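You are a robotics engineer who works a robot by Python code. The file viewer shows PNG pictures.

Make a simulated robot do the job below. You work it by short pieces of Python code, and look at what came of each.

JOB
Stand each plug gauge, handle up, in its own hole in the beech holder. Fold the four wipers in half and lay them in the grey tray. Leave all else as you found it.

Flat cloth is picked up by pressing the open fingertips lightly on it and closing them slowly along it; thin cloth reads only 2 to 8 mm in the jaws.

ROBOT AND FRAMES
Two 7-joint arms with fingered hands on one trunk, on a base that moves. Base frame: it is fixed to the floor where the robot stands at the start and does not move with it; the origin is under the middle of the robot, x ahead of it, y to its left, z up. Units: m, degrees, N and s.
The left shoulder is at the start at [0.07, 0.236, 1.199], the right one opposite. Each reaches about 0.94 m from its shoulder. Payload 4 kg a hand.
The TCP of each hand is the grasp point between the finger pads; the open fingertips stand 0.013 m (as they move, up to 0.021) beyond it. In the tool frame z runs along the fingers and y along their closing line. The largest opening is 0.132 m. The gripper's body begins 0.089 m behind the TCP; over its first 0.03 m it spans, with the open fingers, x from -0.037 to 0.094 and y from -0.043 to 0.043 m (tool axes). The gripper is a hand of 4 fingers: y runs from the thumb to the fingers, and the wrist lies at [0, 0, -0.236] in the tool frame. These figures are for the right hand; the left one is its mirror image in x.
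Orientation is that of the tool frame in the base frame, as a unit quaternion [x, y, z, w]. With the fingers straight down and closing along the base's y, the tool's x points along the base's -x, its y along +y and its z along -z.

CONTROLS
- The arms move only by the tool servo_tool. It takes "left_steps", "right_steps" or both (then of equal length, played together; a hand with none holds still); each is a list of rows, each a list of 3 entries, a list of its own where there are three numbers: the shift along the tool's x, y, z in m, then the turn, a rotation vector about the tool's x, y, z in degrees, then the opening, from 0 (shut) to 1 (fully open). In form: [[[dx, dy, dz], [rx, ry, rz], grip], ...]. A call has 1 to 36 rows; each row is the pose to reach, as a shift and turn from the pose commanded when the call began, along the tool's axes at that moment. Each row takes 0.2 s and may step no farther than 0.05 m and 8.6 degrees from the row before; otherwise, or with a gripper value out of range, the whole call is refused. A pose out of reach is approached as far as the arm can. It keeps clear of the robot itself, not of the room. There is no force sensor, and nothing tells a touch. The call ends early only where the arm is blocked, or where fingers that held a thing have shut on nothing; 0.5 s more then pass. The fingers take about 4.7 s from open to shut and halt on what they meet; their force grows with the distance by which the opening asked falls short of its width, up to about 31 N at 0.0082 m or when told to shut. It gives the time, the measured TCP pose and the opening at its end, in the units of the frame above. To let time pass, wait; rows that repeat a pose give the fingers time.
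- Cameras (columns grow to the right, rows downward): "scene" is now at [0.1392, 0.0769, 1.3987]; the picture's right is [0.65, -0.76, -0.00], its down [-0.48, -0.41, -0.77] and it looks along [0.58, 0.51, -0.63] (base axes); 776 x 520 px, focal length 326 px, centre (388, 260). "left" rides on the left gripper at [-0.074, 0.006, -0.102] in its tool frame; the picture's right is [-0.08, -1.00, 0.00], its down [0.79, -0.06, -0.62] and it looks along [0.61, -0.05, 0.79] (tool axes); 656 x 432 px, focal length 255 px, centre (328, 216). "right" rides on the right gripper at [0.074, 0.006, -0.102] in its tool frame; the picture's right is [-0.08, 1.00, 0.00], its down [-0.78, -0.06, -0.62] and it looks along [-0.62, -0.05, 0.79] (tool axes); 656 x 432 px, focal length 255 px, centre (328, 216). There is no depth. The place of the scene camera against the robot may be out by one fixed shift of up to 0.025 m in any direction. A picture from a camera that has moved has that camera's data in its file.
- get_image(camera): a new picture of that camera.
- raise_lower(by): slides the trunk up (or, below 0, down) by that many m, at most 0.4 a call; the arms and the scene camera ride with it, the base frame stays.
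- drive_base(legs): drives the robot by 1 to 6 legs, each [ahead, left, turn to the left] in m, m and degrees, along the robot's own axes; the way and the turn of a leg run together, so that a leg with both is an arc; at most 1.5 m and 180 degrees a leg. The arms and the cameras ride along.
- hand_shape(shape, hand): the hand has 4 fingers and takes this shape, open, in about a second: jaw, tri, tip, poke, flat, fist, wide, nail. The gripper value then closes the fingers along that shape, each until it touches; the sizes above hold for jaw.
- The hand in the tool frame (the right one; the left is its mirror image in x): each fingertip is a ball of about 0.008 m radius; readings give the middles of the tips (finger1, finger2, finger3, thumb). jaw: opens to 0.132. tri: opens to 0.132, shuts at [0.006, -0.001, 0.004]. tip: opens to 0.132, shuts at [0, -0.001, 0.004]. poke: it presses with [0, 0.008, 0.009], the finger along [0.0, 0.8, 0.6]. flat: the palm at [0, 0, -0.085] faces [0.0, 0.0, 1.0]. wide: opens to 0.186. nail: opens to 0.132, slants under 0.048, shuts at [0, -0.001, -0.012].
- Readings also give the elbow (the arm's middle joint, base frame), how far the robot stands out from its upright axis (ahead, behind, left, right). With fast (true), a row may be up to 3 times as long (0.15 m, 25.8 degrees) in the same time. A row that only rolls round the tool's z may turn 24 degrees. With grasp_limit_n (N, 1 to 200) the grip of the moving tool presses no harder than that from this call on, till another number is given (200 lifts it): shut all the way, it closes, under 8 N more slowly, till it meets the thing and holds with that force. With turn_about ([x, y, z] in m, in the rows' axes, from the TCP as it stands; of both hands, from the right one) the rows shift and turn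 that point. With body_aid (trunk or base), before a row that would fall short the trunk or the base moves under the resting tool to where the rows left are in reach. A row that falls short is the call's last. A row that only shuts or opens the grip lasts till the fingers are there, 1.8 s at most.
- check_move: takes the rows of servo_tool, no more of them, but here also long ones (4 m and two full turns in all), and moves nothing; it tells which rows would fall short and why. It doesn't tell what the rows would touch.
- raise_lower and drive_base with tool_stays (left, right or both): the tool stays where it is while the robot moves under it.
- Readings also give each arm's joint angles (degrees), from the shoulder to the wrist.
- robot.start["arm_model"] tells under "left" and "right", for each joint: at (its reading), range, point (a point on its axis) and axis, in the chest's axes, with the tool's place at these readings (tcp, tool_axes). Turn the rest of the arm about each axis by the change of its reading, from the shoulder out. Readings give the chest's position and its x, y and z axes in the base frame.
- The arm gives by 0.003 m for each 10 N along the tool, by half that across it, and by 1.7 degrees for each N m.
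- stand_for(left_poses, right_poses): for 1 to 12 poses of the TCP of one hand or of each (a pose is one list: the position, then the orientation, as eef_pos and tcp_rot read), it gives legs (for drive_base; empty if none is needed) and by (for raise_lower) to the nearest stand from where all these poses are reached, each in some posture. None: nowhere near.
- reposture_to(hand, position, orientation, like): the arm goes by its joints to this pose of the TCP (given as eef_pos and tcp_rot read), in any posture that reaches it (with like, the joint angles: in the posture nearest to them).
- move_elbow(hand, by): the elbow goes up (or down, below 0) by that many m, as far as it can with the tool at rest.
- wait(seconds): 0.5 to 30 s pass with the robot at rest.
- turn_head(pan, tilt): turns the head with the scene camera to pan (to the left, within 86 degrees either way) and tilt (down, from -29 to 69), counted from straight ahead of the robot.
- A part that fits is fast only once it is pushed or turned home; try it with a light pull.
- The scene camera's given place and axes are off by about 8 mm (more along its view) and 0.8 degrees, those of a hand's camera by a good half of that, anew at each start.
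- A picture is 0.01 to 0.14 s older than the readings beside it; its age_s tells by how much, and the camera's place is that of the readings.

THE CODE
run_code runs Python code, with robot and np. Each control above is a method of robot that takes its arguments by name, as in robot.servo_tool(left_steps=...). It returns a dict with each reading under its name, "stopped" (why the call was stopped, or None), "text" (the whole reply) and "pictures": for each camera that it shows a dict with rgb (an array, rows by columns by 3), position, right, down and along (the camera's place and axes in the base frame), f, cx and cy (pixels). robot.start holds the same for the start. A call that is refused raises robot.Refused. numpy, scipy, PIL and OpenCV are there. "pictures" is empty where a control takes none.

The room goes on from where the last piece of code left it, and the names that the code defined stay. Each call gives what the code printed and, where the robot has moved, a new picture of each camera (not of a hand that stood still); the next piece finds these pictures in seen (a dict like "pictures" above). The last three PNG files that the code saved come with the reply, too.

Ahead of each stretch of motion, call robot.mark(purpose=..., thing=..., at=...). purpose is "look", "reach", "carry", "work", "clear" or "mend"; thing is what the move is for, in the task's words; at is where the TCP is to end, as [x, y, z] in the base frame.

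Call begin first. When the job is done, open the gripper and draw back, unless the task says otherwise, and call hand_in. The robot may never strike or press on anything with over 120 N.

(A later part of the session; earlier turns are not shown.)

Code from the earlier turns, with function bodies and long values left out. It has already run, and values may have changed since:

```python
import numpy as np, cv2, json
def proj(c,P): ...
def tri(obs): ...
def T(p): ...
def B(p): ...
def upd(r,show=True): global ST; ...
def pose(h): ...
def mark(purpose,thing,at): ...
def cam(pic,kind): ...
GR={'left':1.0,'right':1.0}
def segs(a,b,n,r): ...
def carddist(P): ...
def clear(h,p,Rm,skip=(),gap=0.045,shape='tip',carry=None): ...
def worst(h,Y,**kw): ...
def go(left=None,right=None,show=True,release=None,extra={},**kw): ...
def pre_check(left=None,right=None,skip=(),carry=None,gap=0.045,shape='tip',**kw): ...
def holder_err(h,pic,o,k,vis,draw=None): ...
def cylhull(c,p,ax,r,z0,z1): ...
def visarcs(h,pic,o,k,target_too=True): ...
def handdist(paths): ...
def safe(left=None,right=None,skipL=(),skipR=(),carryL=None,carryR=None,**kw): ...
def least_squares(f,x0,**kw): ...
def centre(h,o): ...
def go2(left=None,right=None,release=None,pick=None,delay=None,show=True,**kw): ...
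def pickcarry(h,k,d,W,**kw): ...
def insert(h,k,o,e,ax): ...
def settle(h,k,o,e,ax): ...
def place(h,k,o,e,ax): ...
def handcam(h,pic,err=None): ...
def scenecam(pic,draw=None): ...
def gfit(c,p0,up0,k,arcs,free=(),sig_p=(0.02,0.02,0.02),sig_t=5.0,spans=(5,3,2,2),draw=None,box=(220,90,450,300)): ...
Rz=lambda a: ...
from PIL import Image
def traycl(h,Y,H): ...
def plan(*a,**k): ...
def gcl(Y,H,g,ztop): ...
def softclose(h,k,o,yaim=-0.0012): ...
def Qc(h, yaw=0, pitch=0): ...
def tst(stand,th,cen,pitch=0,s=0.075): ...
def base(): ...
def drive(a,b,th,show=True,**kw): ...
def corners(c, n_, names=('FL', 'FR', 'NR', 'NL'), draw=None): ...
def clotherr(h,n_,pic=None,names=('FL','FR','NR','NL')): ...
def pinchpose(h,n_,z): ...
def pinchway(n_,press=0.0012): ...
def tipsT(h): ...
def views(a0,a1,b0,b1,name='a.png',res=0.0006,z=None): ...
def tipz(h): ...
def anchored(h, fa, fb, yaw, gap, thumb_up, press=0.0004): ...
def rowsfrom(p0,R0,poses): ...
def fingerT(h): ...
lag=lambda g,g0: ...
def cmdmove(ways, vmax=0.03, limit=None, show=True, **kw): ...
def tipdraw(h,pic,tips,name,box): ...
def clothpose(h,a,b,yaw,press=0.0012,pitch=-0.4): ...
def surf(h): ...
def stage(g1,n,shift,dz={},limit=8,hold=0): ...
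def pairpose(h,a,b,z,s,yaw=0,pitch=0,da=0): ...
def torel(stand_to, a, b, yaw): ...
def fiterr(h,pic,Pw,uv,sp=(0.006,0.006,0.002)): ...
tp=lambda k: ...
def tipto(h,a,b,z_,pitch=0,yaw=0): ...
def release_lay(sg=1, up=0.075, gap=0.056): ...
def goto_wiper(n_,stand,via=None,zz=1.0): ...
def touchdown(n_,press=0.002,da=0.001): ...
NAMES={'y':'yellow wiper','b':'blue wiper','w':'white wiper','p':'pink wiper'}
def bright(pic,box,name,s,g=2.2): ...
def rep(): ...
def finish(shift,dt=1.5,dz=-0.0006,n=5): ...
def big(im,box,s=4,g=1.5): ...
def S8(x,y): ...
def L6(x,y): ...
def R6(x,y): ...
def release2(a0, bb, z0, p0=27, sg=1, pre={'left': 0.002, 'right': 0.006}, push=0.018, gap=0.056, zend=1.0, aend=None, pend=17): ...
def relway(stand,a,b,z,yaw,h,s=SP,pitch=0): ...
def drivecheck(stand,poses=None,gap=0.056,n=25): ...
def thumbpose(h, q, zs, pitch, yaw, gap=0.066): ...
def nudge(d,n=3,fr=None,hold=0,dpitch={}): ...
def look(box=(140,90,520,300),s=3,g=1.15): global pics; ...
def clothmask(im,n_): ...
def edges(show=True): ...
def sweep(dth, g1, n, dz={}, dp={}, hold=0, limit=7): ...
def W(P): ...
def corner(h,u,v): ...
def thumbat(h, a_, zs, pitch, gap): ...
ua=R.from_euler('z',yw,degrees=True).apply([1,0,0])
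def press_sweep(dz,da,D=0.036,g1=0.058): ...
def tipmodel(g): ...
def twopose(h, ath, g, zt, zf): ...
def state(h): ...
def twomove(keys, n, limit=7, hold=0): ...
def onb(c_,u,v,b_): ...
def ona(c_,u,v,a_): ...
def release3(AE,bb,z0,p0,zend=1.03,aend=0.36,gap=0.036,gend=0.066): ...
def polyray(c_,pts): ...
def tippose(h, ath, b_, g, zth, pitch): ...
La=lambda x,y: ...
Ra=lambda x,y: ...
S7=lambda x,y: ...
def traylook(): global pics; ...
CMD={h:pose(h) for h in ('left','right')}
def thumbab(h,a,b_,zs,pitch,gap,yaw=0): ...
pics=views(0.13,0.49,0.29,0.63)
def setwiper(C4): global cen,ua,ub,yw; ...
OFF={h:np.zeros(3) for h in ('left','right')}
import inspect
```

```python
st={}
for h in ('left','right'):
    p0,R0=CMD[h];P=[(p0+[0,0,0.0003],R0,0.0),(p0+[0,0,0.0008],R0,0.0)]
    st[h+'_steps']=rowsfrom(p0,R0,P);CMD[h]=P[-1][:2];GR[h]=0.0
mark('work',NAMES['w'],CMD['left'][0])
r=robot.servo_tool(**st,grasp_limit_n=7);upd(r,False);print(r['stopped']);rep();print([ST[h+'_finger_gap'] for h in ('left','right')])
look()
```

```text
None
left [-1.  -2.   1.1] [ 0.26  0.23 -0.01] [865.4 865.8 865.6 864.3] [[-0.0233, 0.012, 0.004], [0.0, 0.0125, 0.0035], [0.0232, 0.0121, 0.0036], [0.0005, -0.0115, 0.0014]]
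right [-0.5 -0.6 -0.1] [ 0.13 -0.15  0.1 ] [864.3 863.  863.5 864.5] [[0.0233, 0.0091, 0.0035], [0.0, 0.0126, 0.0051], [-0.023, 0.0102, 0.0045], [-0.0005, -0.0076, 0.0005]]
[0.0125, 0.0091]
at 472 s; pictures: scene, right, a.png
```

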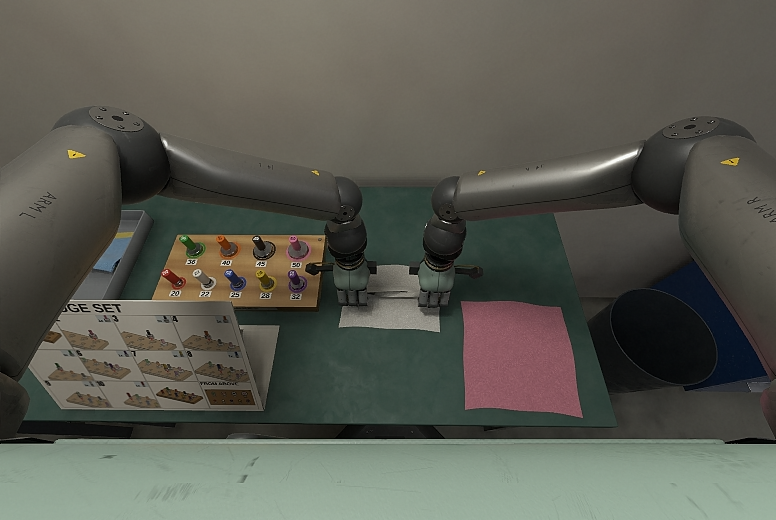

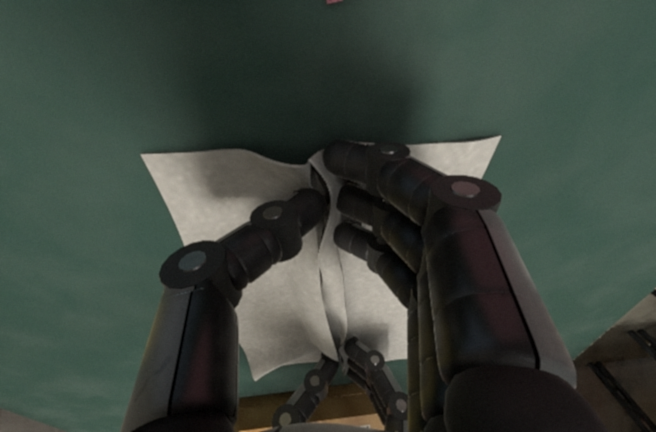

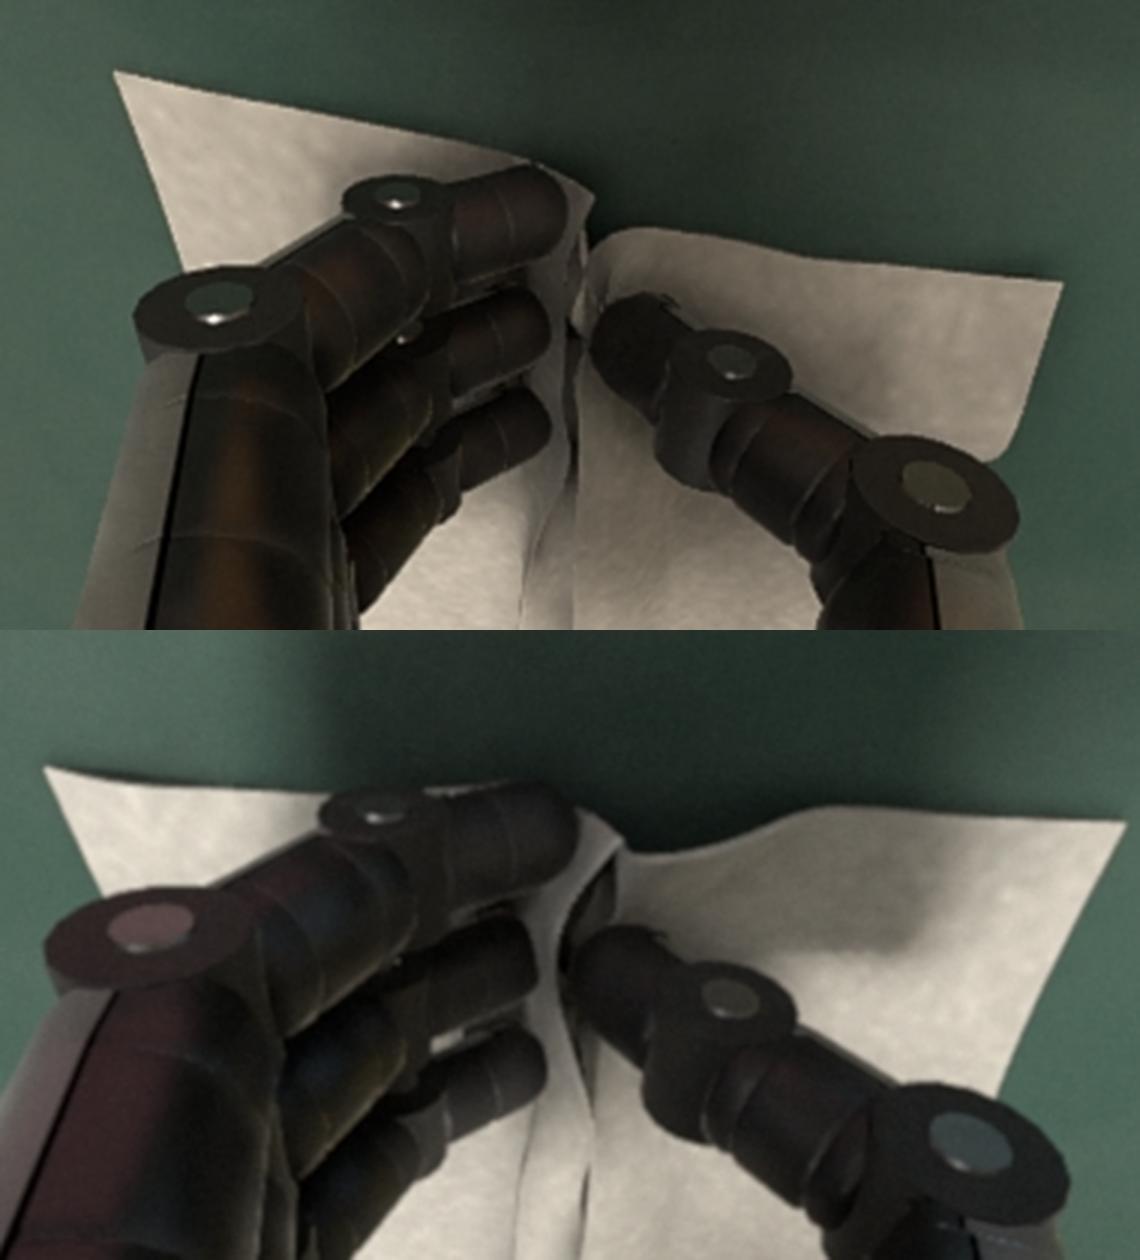

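```python
sc=robot.get_image(camera='scene')['pictures']['scene']
A=big(pics['left']['rgb'],(270,140,390,380),5,1.5);Bq=big(pics['right']['rgb'][:,::-1],(270,140,390,380),5,1.5)
Image.fromarray(np.hstack([A,Bq])).save('a.png')
Image.fromarray(big(sc['rgb'],(330,250,460,340),9,1.1)).save('b.png')
```

```text
at 472 s; pictures: a.png, b.png
```

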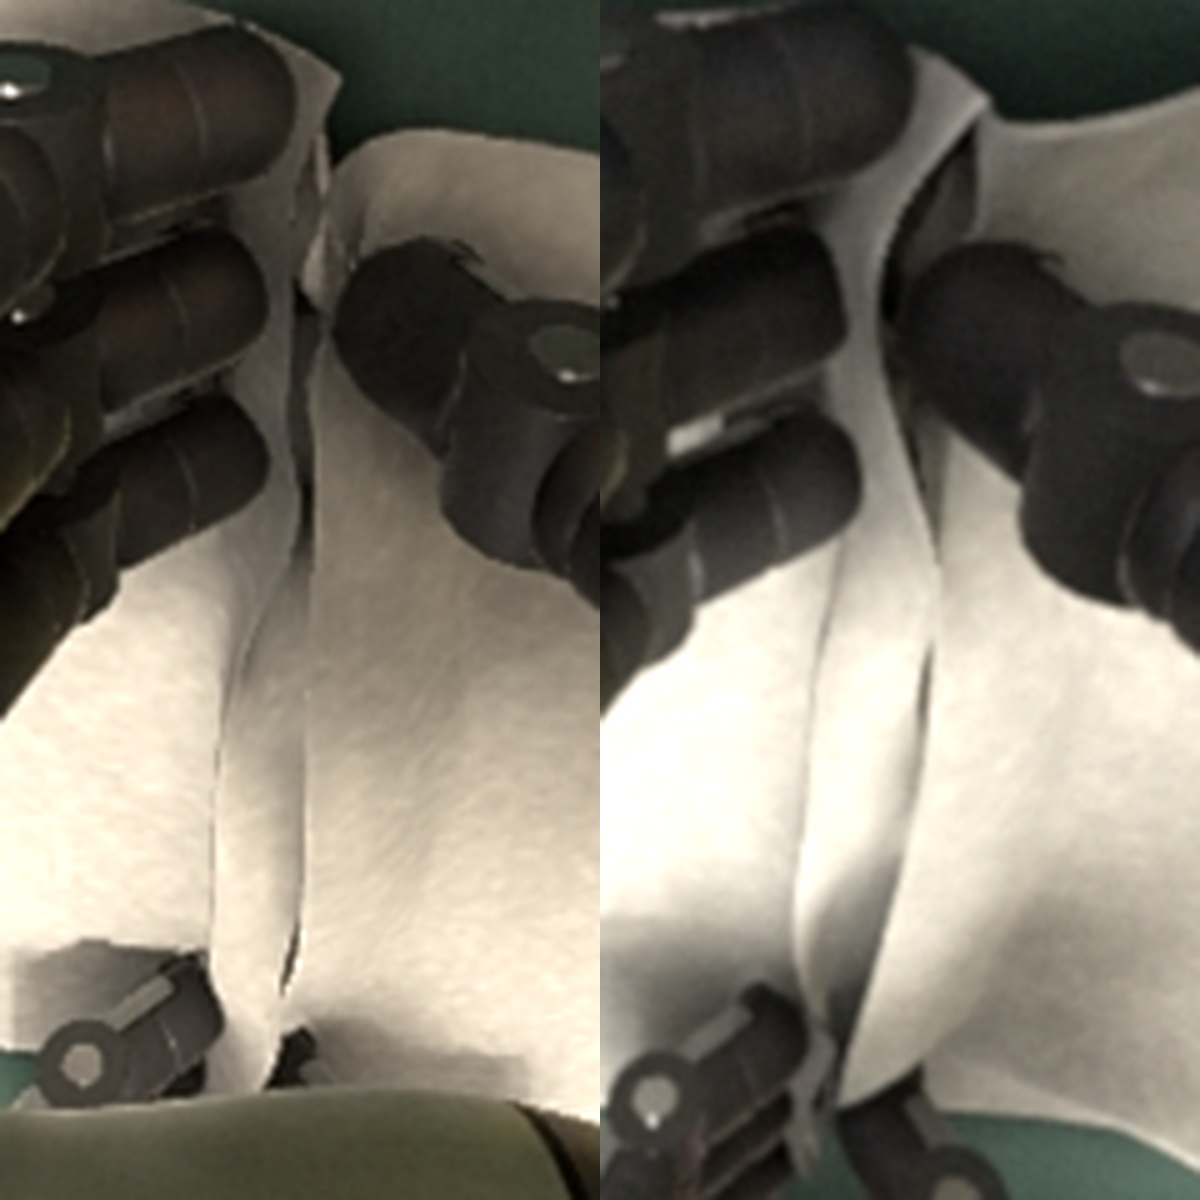

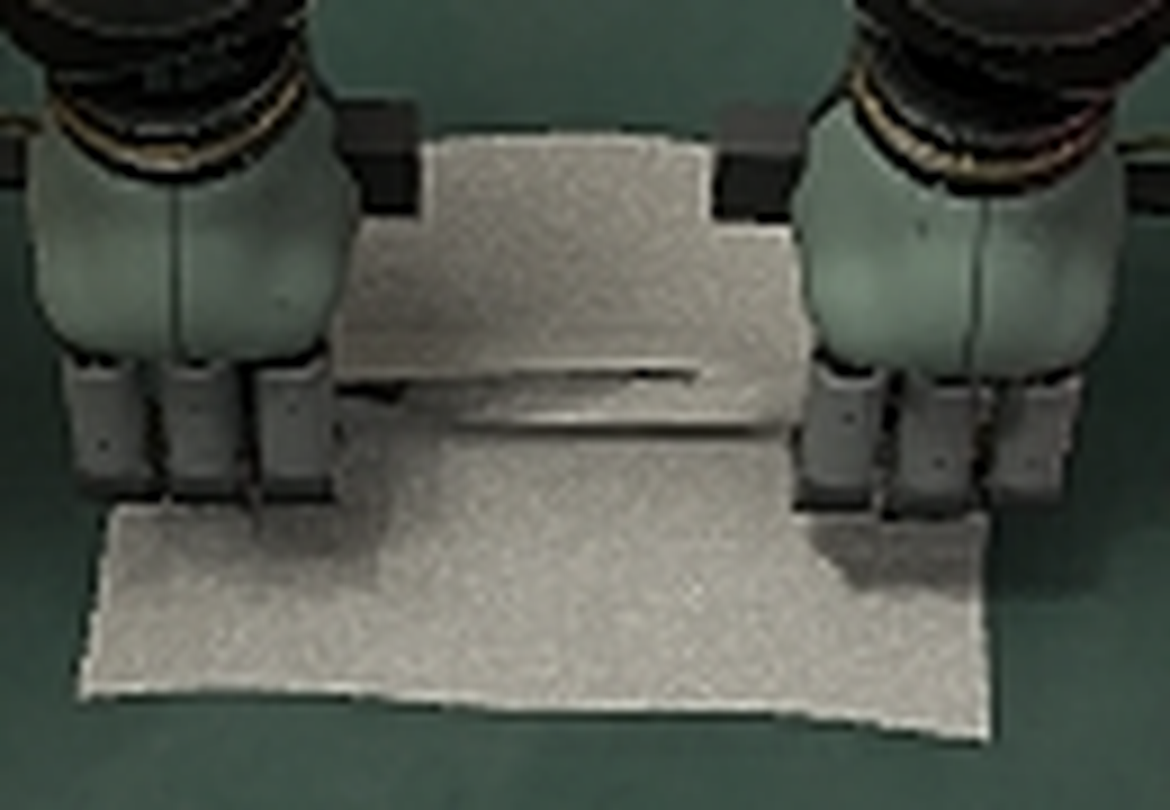

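```python
st={}
dz=np.cumsum([0.0015,0.002,0.0025,0.003,0.004,0.005,0.006,0.006,0.007,0.008,0.009,0.01,0.011,0.012,0.012,0.012,0.01,0.006])
print(dz[-1])
for h in ('left','right'):
    p0,R0=CMD[h];P=[(p0+[0,0,d],R0,0.0) for d in dz]
    st[h+'_steps']=rowsfrom(p0,R0,P);CMD[h]=P[-1][:2]
mark('carry',NAMES['w'],CMD['left'][0])
r=robot.servo_tool(**st,grasp_limit_n=7);upd(r,False);print(r['stopped']);rep();print([ST[h+'_finger_gap'] for h in ('left','right')])
look((230,60,430,260),4,1.3)
```

```text
0.12699999999999997
None
left [-0.2 -2.2  0.3] [0.34 0.13 0.22] [990.2 989.9 991.3 989.9] [[-0.0226, 0.0066, 0.005], [0.0001, 0.0101, 0.0054], [0.0231, 0.0077, 0.0037], [-0.0007, -0.0078, 0.0023]]
right [ 0.5 -1.6  0.5] [ 0.2  -0.23  0.09] [991.5 991.8 992.  992.1] [[0.0232, 0.007, 0.0037], [0.0, 0.0117, 0.0038], [-0.0232, 0.0086, 0.0035], [-0.0005, -0.0076, 0.0005]]
[0.0043, 0.0066]
at 477 s; pictures: scene, right, left, a.png
```

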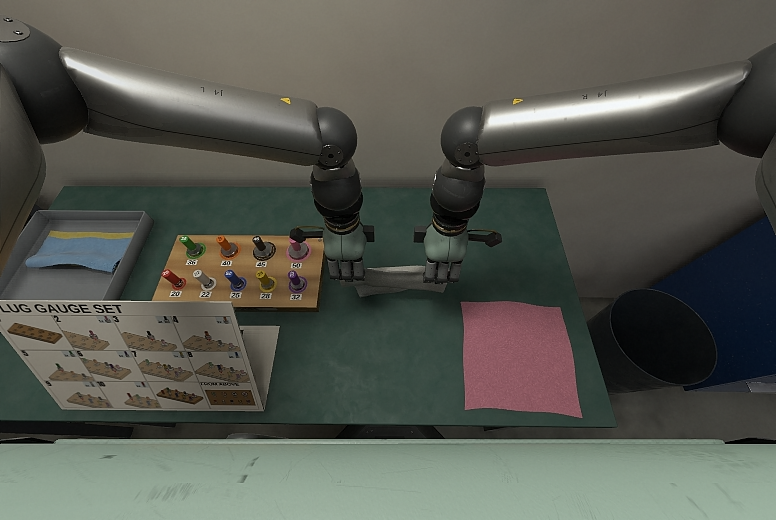

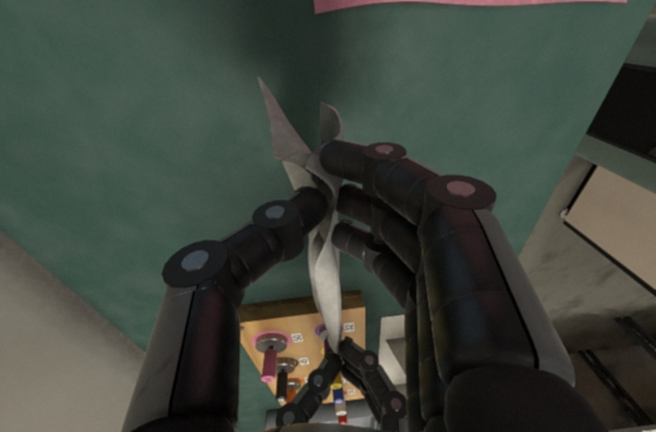

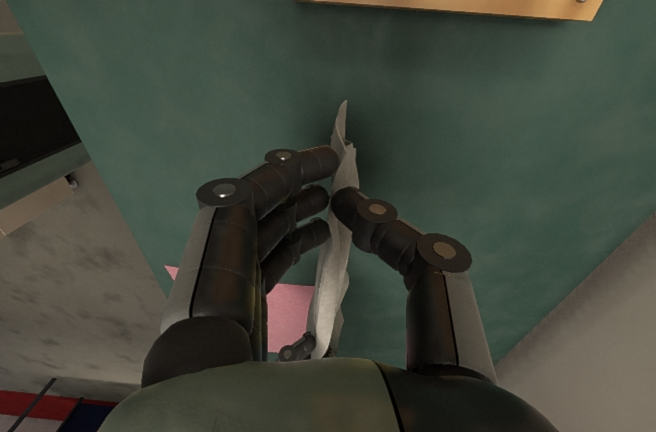

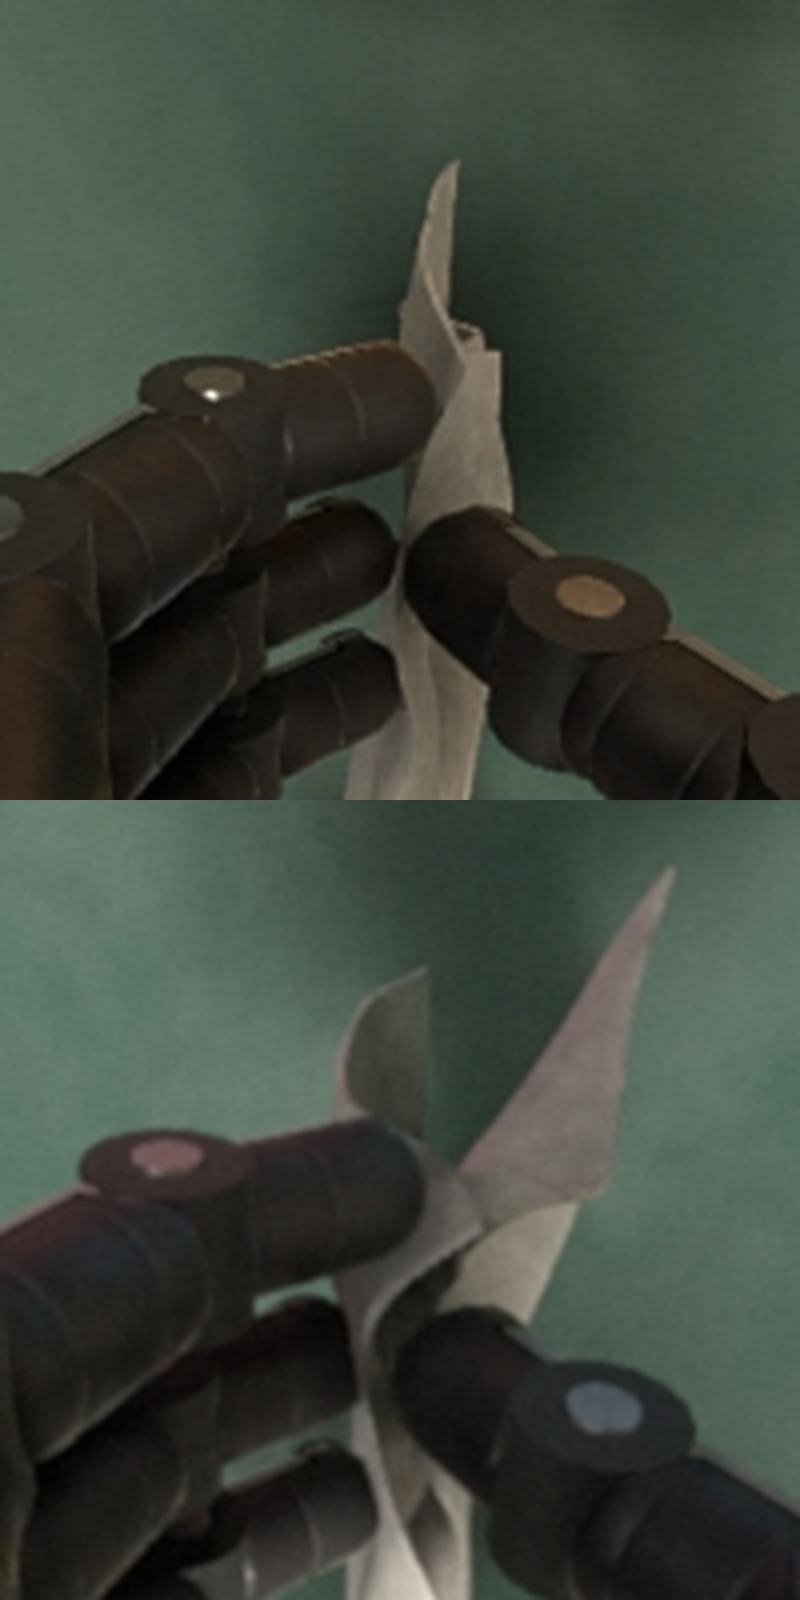

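```python
sc=robot.get_image(camera='scene')['pictures']['scene']
A=big(pics['left']['rgb'],(270,80,390,380),4,1.4);Bq=big(pics['right']['rgb'][:,::-1],(290,60,410,360),4,1.4)
Image.fromarray(np.hstack([A,Bq])).save('a.png')
Image.fromarray(big(sc['rgb'],(320,245,470,310),9,1.5)).save('b.png')
print(fingerT('left'),fingerT('right'))
```

```text
[[0.2807 0.5725 0.9984]
 [0.2768 0.5498 0.9981]
 [0.279  0.5268 0.9995]
 [0.2949 0.5503 0.9998]] [[0.277  0.3433 0.9984]
 [0.2727 0.3666 0.9987]
 [0.2762 0.3898 0.9989]
 [0.2922 0.3668 1.0007]]
at 477 s; pictures: a.png, b.png
```

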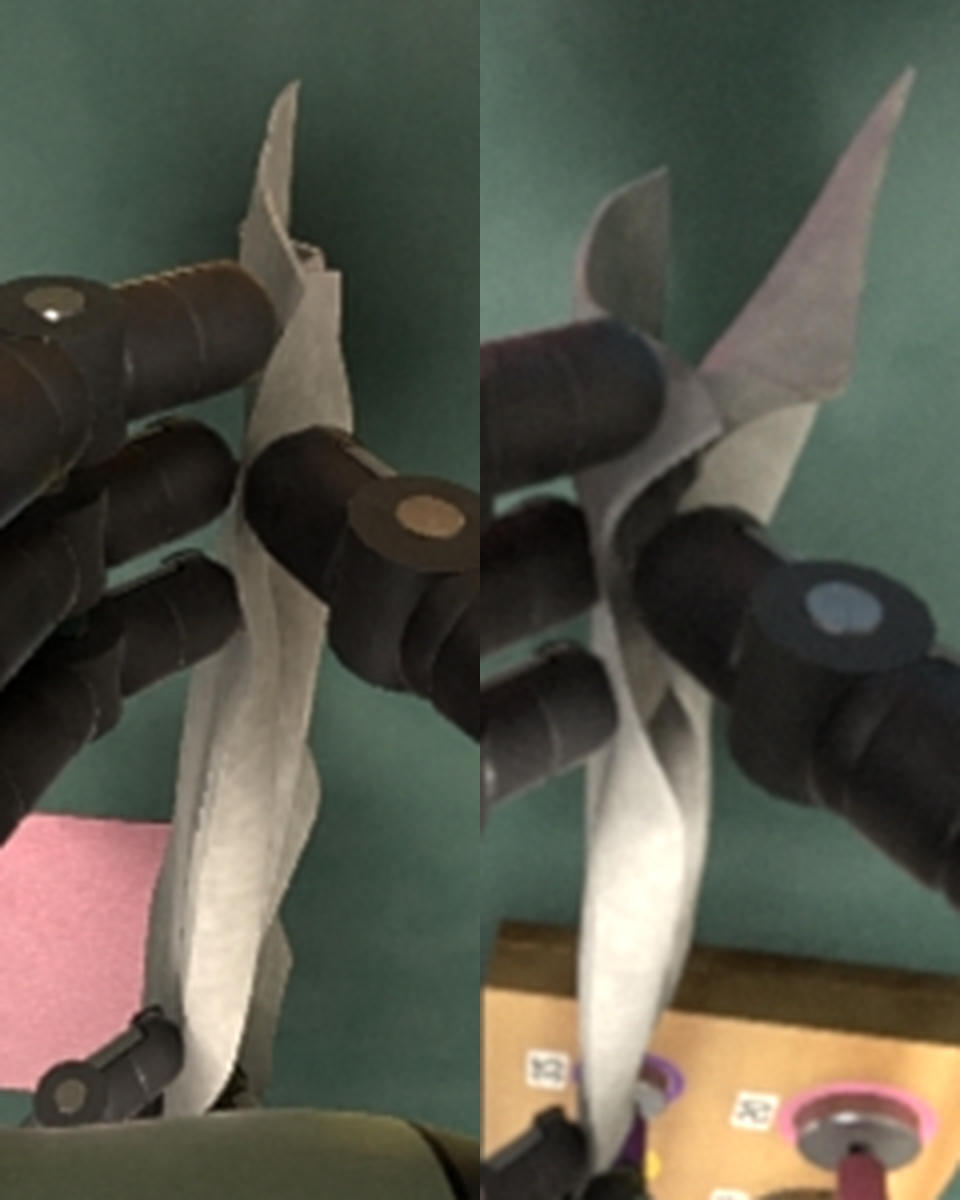

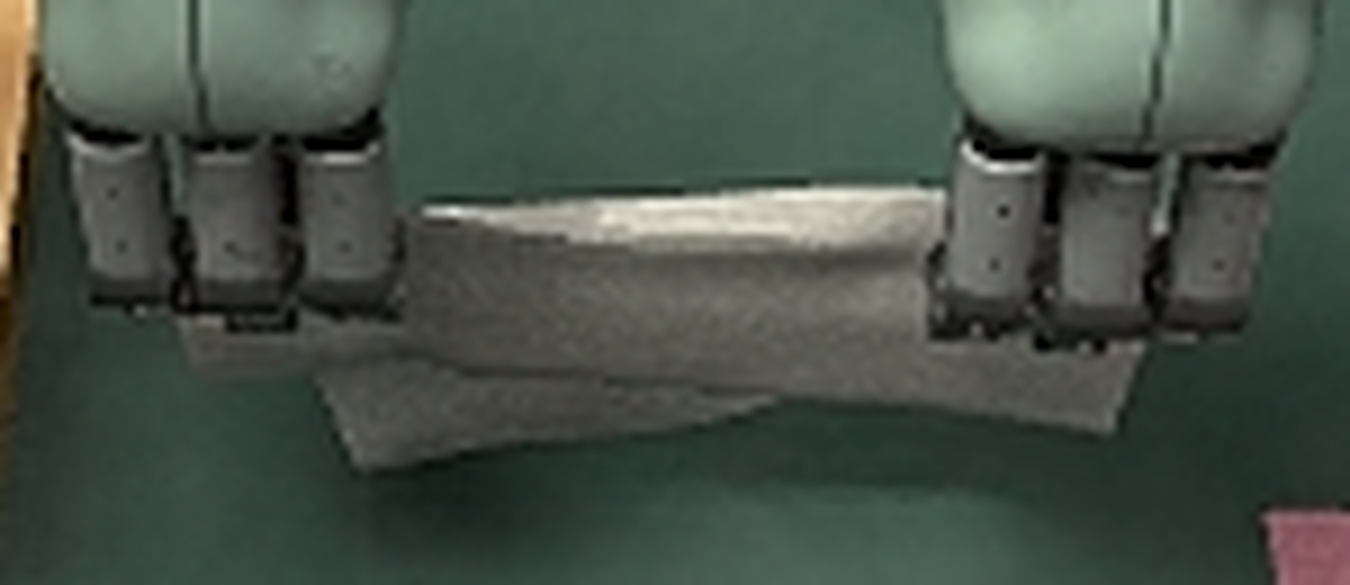

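```python
cs=cam(sc,'scene');cl=handcam('left',pics['left']);cr=handcam('right',pics['right'])
P,e=tri([(cs,341.7,286.7),(cl,344.5,100)]);print('NL',T(P).round(3),e)
P,e=tri([(cs,443.7,293),(cr,319.2,102)]);print('NR',T(P).round(3),e)
for a in (0.28,0.29,0.30,0.31): print('FL',a,ona(cs,360.2,297.2,a),proj(cl,B(ona(cs,360.2,297.2,a))).round(0),proj(cr,B(ona(cs,360.2,297.2,a))).round(0))
for b in (0.345,0.335,0.325,0.315,0.305): print('FR',b,onb(cr,258,77,b),proj(cs,B(onb(cr,258,77,b))).round(0))
print('near edge',[ona(cs,320+x/9,245+y/9,0.28) for x,y in ((195,375),(420,360),(780,400),(1113,432))])
```

```text
NL [0.288 0.58  0.907] [array([-0.4,  0.3]), array([0.9, 1.5])]
NR [0.278 0.342 0.903] [array([-0.8, -0.8]), array([ 2. , -3.2])]
FL 0.28 [0.28   0.5385 0.8662] [334. 136.] [334. 251.]
FL 0.29 [0.29   0.5409 0.8431] [345. 127.] [326. 241.]
FL 0.3 [0.3    0.5433 0.8199] [354. 119.] [318. 232.]
FL 0.31 [0.31   0.5457 0.7967] [363. 112.] [311. 224.]
FR 0.345 [0.3463 0.345  0.7551] [433. 292.]
FR 0.335 [0.3339 0.335  0.8237] [440. 285.]
FR 0.325 [0.3216 0.325  0.8923] [448. 278.]
FR 0.315 [0.3093 0.315  0.961 ] [457. 269.]
FR 0.305 [0.2969 0.305  1.0296] [469. 258.]
near edge [array([0.28  , 0.5762, 0.9259]), array([0.28  , 0.5182, 0.9358]), array([0.28  , 0.4268, 0.9135]), array([0.28  , 0.3386, 0.8951])]
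at 477 s; pictures: none, as the robot has not moved
```

```python
for b in (0.575,0.58,0.585): print('crestL',onb(cl,345.8,152.5,b),'kink',onb(cl,270+262/4,80+185/4,b),onb(cl,270+320/4,80+245/4,b),onb(cl,270+340/4,80+272/4,b))
for b in (0.345,0.34,0.335): print('crestR',onb(cr,306,166,b),onb(cr,656-(290+(700-480)/4),60+375/4,b),onb(cr,656-(290+(848-480)/4),60+385/4,b))
Image.fromarray(np.hstack([big(pics['left']['rgb'],(310,90,380,200),9,1.7),big(pics['right']['rgb'][:,::-1],(305,70,405,180),9,1.6)])).save('a.png')
Image.fromarray(np.hstack([big(pics['left']['rgb'],(290,250,370,370),8,1.5),big(pics['right']['rgb'][:,::-1],(290,240,370,360),8,1.2)])).save('b.png')
```

```text
crestL [0.2903 0.575  0.9904] kink [0.283  0.575  0.9505] [0.2924 0.575  0.9742] [0.2951 0.575  0.9834]
crestL [0.29   0.58   1.0022] kink [0.2834 0.58   0.9661] [0.2919 0.58   0.9875] [0.2944 0.58   0.9958]
crestL [0.2897 0.585  1.014 ] kink [0.2838 0.585  0.9817] [0.2914 0.585  1.0009] [0.2936 0.585  1.0083]
crestR [0.2905 0.345  1.0003] [0.2881 0.345  0.9884] [0.3058 0.345  0.9863]
crestR [0.2899 0.34   1.0103] [0.2877 0.34   0.9996] [0.3036 0.34   0.9977]
crestR [0.2892 0.335  1.0204] [0.2873 0.335  1.0108] [0.3015 0.335  1.0091]
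at 477 s; pictures: a.png, b.png
```

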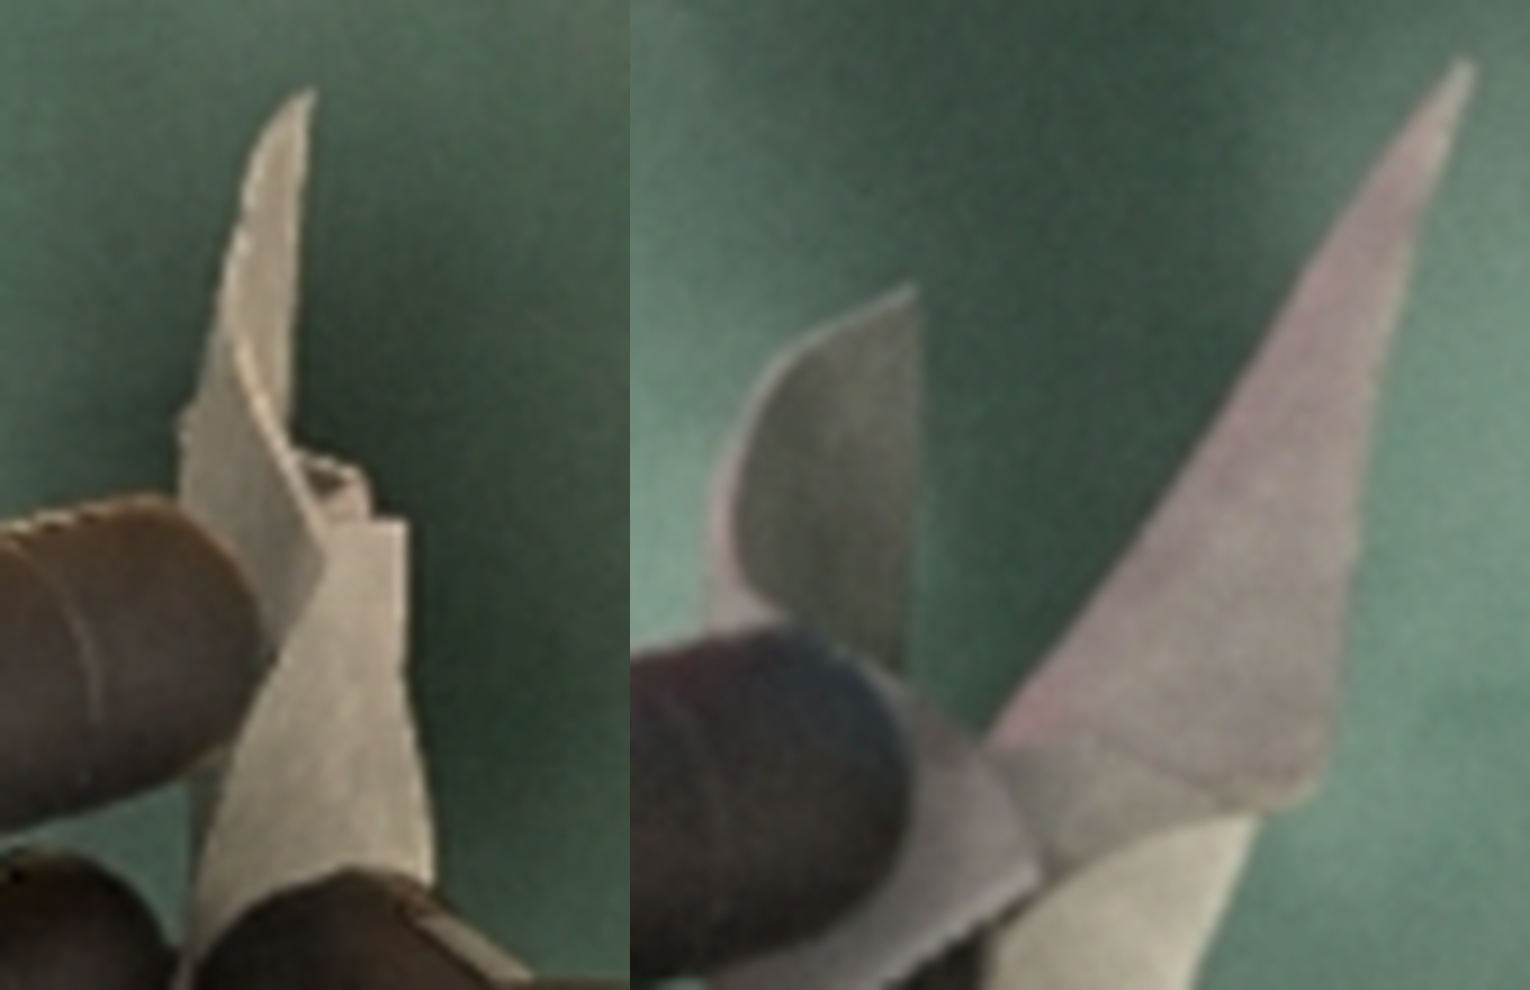

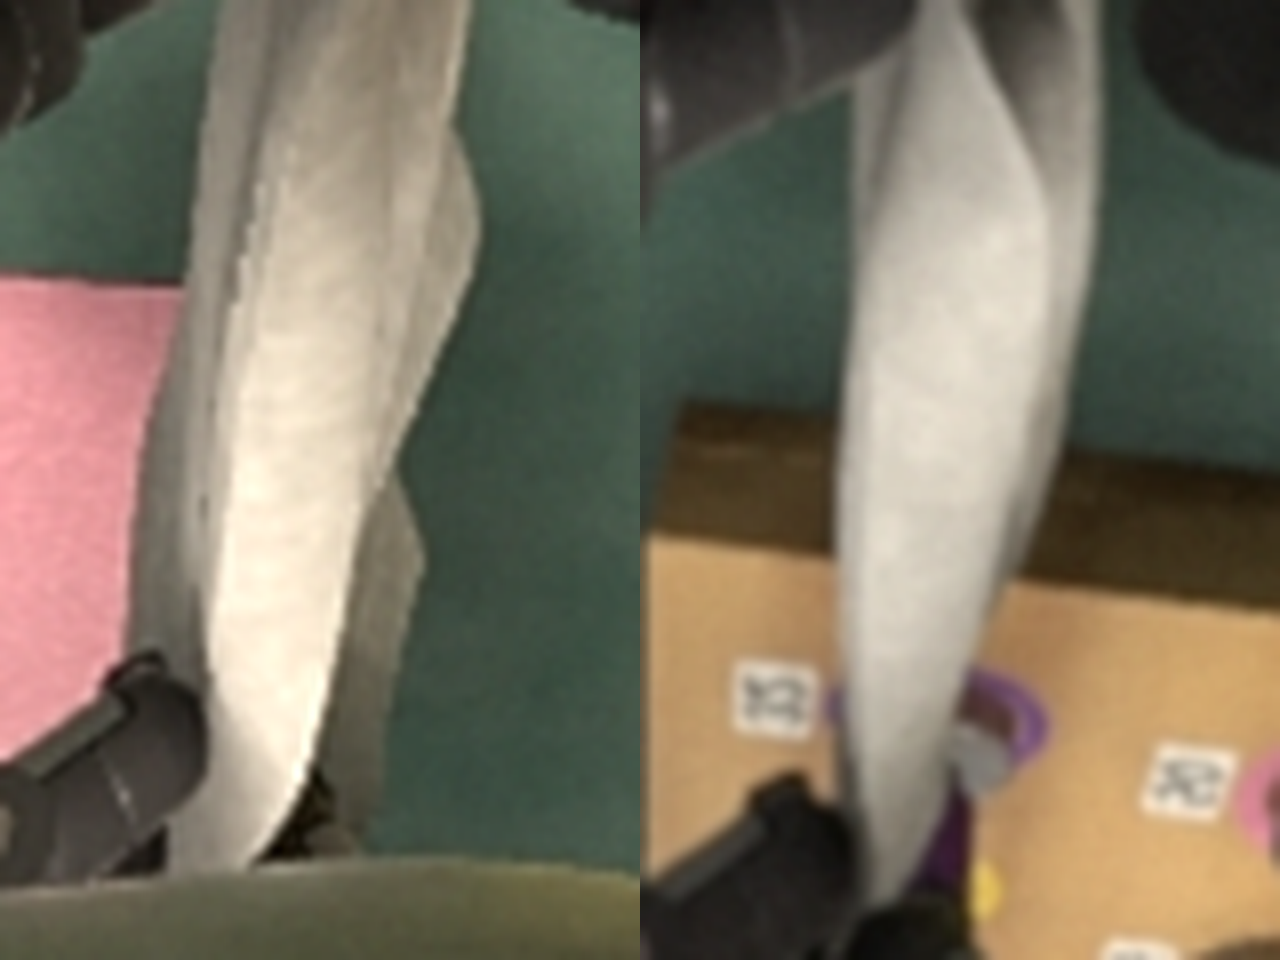

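```python
from scipy.interpolate import PchipInterpolator
K=np.array([[0,0,0],[3,-0.022,-0.012],[6,-0.046,-0.029],[7.5,-0.046,-0.036],[10,-0.026,-0.052],[13,-0.012,-0.076],[16,-0.008,-0.102],[19,-0.008,-0.120]])
fI=PchipInterpolator(K[:,0],K[:,1:]);st={}
for h in ('left','right'):
    p0,R0=CMD[h];P=[(p0+ua*fI(i)[0]+[0,0,fI(i)[1]],R0,0.0) for i in range(1,20)]
    st[h+'_steps']=rowsfrom(p0,R0,P);CMD[h]=P[-1][:2]
mark('mend',NAMES['w'],CMD['left'][0])
r=robot.servo_tool(**st,grasp_limit_n=7);upd(r,False);print(r['stopped']);rep();print([ST[h+'_finger_gap'] for h in ('left','right')])
look();edges()
```

```text
None
left [-0.3 -2.   0.7] [ 0.26  0.23 -0.01] [870.5 871.6 871.7 870.3] [[-0.0226, 0.0066, 0.005], [0.0009, 0.0111, 0.0042], [0.0231, 0.0077, 0.0037], [-0.0007, -0.0078, 0.0023]]
right [-0.4 -1.3  0.1] [ 0.13 -0.15  0.1 ] [871.1 871.4 871.6 871.7] [[0.0232, 0.007, 0.0037], [0.0, 0.0117, 0.0038], [-0.0232, 0.0086, 0.0035], [-0.0005, -0.0076, 0.0005]]
[0.0043, 0.0066]
left near -95 far -61  take-up 207 | finger -40 thumb -21 | far-thumb -41 [[-95. -95. -96.]
 [-59. -69. -61.]]
right near -88 far -8  take-up 160 | finger -41 thumb -21 | far-thumb 13 [[-88. -88. -19.]
 [ -7.  -8.  -8.]]
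at 482 s; pictures: scene, right, left, a.png
```

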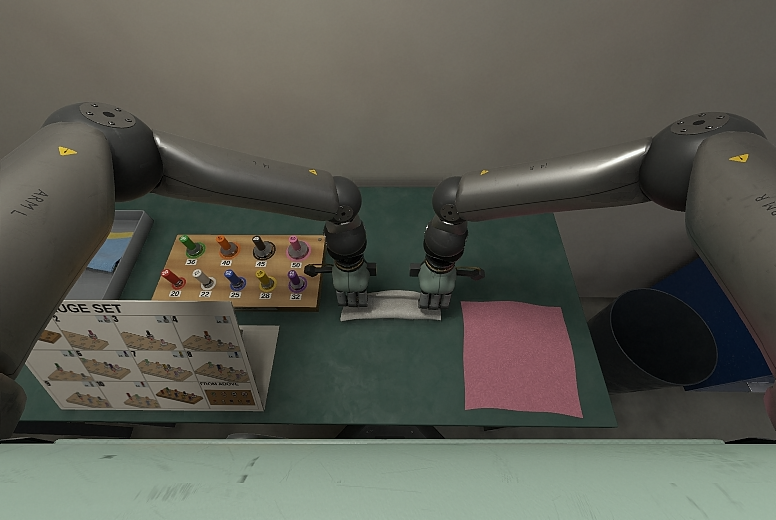

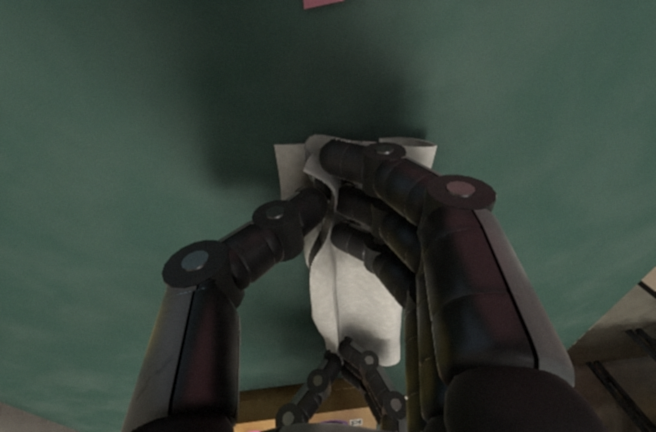

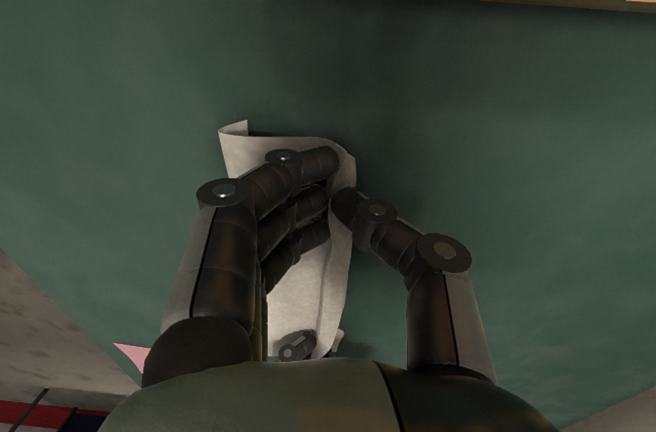

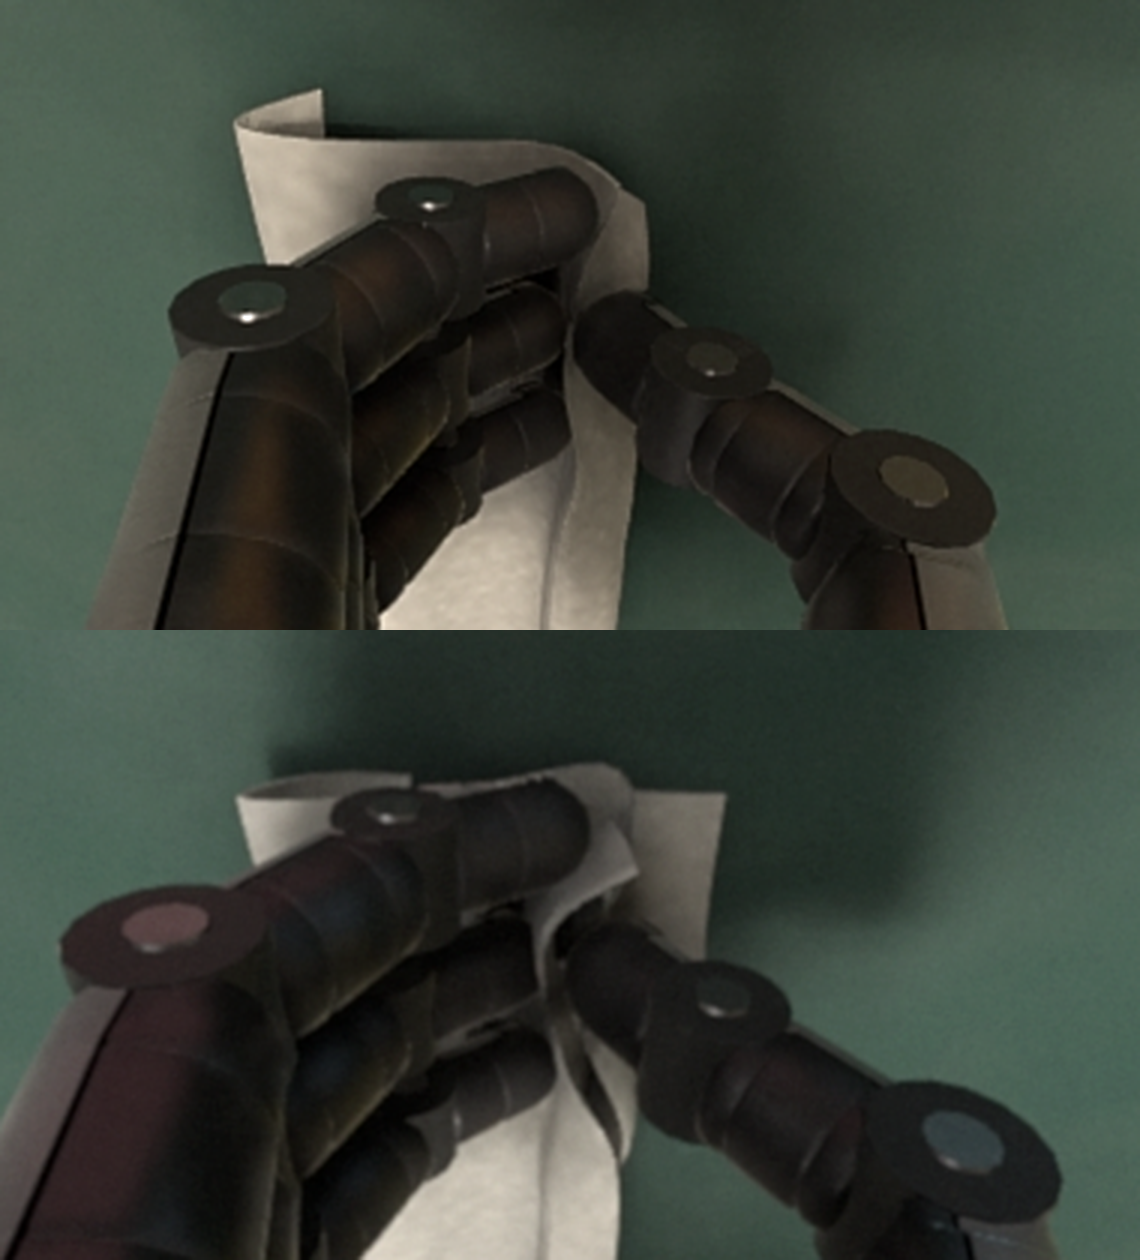

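```python
K=np.array([[0,0,0],[1,0,0.006],[4,-0.002,0.05],[7,-0.008,0.105],[9,-0.022,0.118],[11,-0.046,0.103],[15,-0.098,0.052],[19,-0.142,0.010],[21,-0.150,0.002]])
fI=PchipInterpolator(K[:,0],K[:,1:]);st={};PP={}
for h in ('left','right'):
    p0,R0=CMD[h];PP[h]=P=[(p0+ua*fI(i)[0]+[0,0,fI(i)[1]],R0,0.0) for i in range(1,22)]
    st[h+'_steps']=rowsfrom(p0,R0,P)
print(robot.check_move(**st)['text'][:600])
```

```text
every row is in reach
left fingertips at the last pose, as now bent (base frame): [[0.472, 0.707, 0.881], [0.471, 0.683, 0.88], [0.477, 0.661, 0.88], [0.49, 0.686, 0.882]]
right fingertips at the last pose, as now bent (base frame): [[0.498, 0.472, 0.88], [0.49, 0.494, 0.881], [0.49, 0.517, 0.881], [0.51, 0.496, 0.882]]
at 482 s; pictures: scene
```

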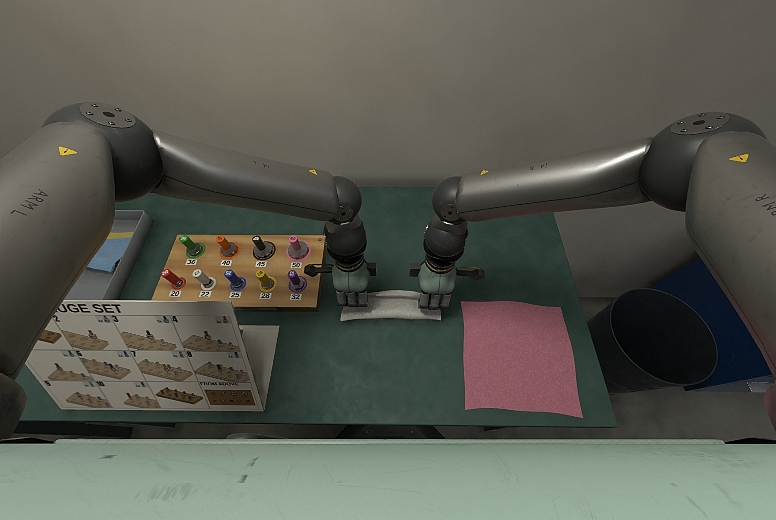

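```python
print([k for k in ST.keys()])
print(T(np.array(ST['left_elbow'])) if 'left_elbow' in ST else None, T(np.array(ST['right_elbow'])))
p,Rm=pose('left');print('wrist',p+Rm.apply([0,0,-0.236]))
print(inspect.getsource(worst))
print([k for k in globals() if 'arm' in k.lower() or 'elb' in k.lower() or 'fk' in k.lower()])
```

```text
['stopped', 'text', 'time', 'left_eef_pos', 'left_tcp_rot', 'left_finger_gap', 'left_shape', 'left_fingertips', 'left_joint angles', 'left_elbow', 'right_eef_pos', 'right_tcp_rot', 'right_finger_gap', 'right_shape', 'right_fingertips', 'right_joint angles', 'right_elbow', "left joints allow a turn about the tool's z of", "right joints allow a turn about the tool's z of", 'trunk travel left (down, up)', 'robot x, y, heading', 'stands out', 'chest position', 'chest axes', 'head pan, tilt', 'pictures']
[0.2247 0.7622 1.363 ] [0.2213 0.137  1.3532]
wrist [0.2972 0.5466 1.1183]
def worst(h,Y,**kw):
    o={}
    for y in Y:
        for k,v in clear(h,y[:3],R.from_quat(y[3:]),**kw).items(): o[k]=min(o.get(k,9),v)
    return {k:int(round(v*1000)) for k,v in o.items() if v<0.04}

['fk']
at 482 s; pictures: none, as the robot has not moved
```

```python
for h in PP: CMD[h]=PP[h][-1][:2]
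mark('mend',NAMES['w'],CMD['left'][0])
r=robot.servo_tool(**st,grasp_limit_n=7);upd(r,False);print(r['stopped']);rep();print([ST[h+'_finger_gap'] for h in ('left','right')])
look((200,70,600,300),3)
```

```text
None
left [-0.7 -2.4  0.8] [ 0.08  0.08 -0.1 ] [872.5 873.7 873.9 873.2] [[-0.0226, 0.0066, 0.005], [0.0009, 0.0111, 0.0042], [0.0231, 0.0077, 0.0037], [-0.0004, -0.0068, 0.0016]]
right [-0.3 -1.3 -0. ] [-0.03 -0.13  0.1 ] [873.1 873.3 873.4 873.6] [[0.0232, 0.007, 0.0037], [0.0, 0.0117, 0.0038], [-0.0232, 0.0086, 0.0035], [-0.0005, -0.0076, 0.0005]]
[0.0042, 0.0066]
at 486 s; pictures: scene, right, left, a.png
```

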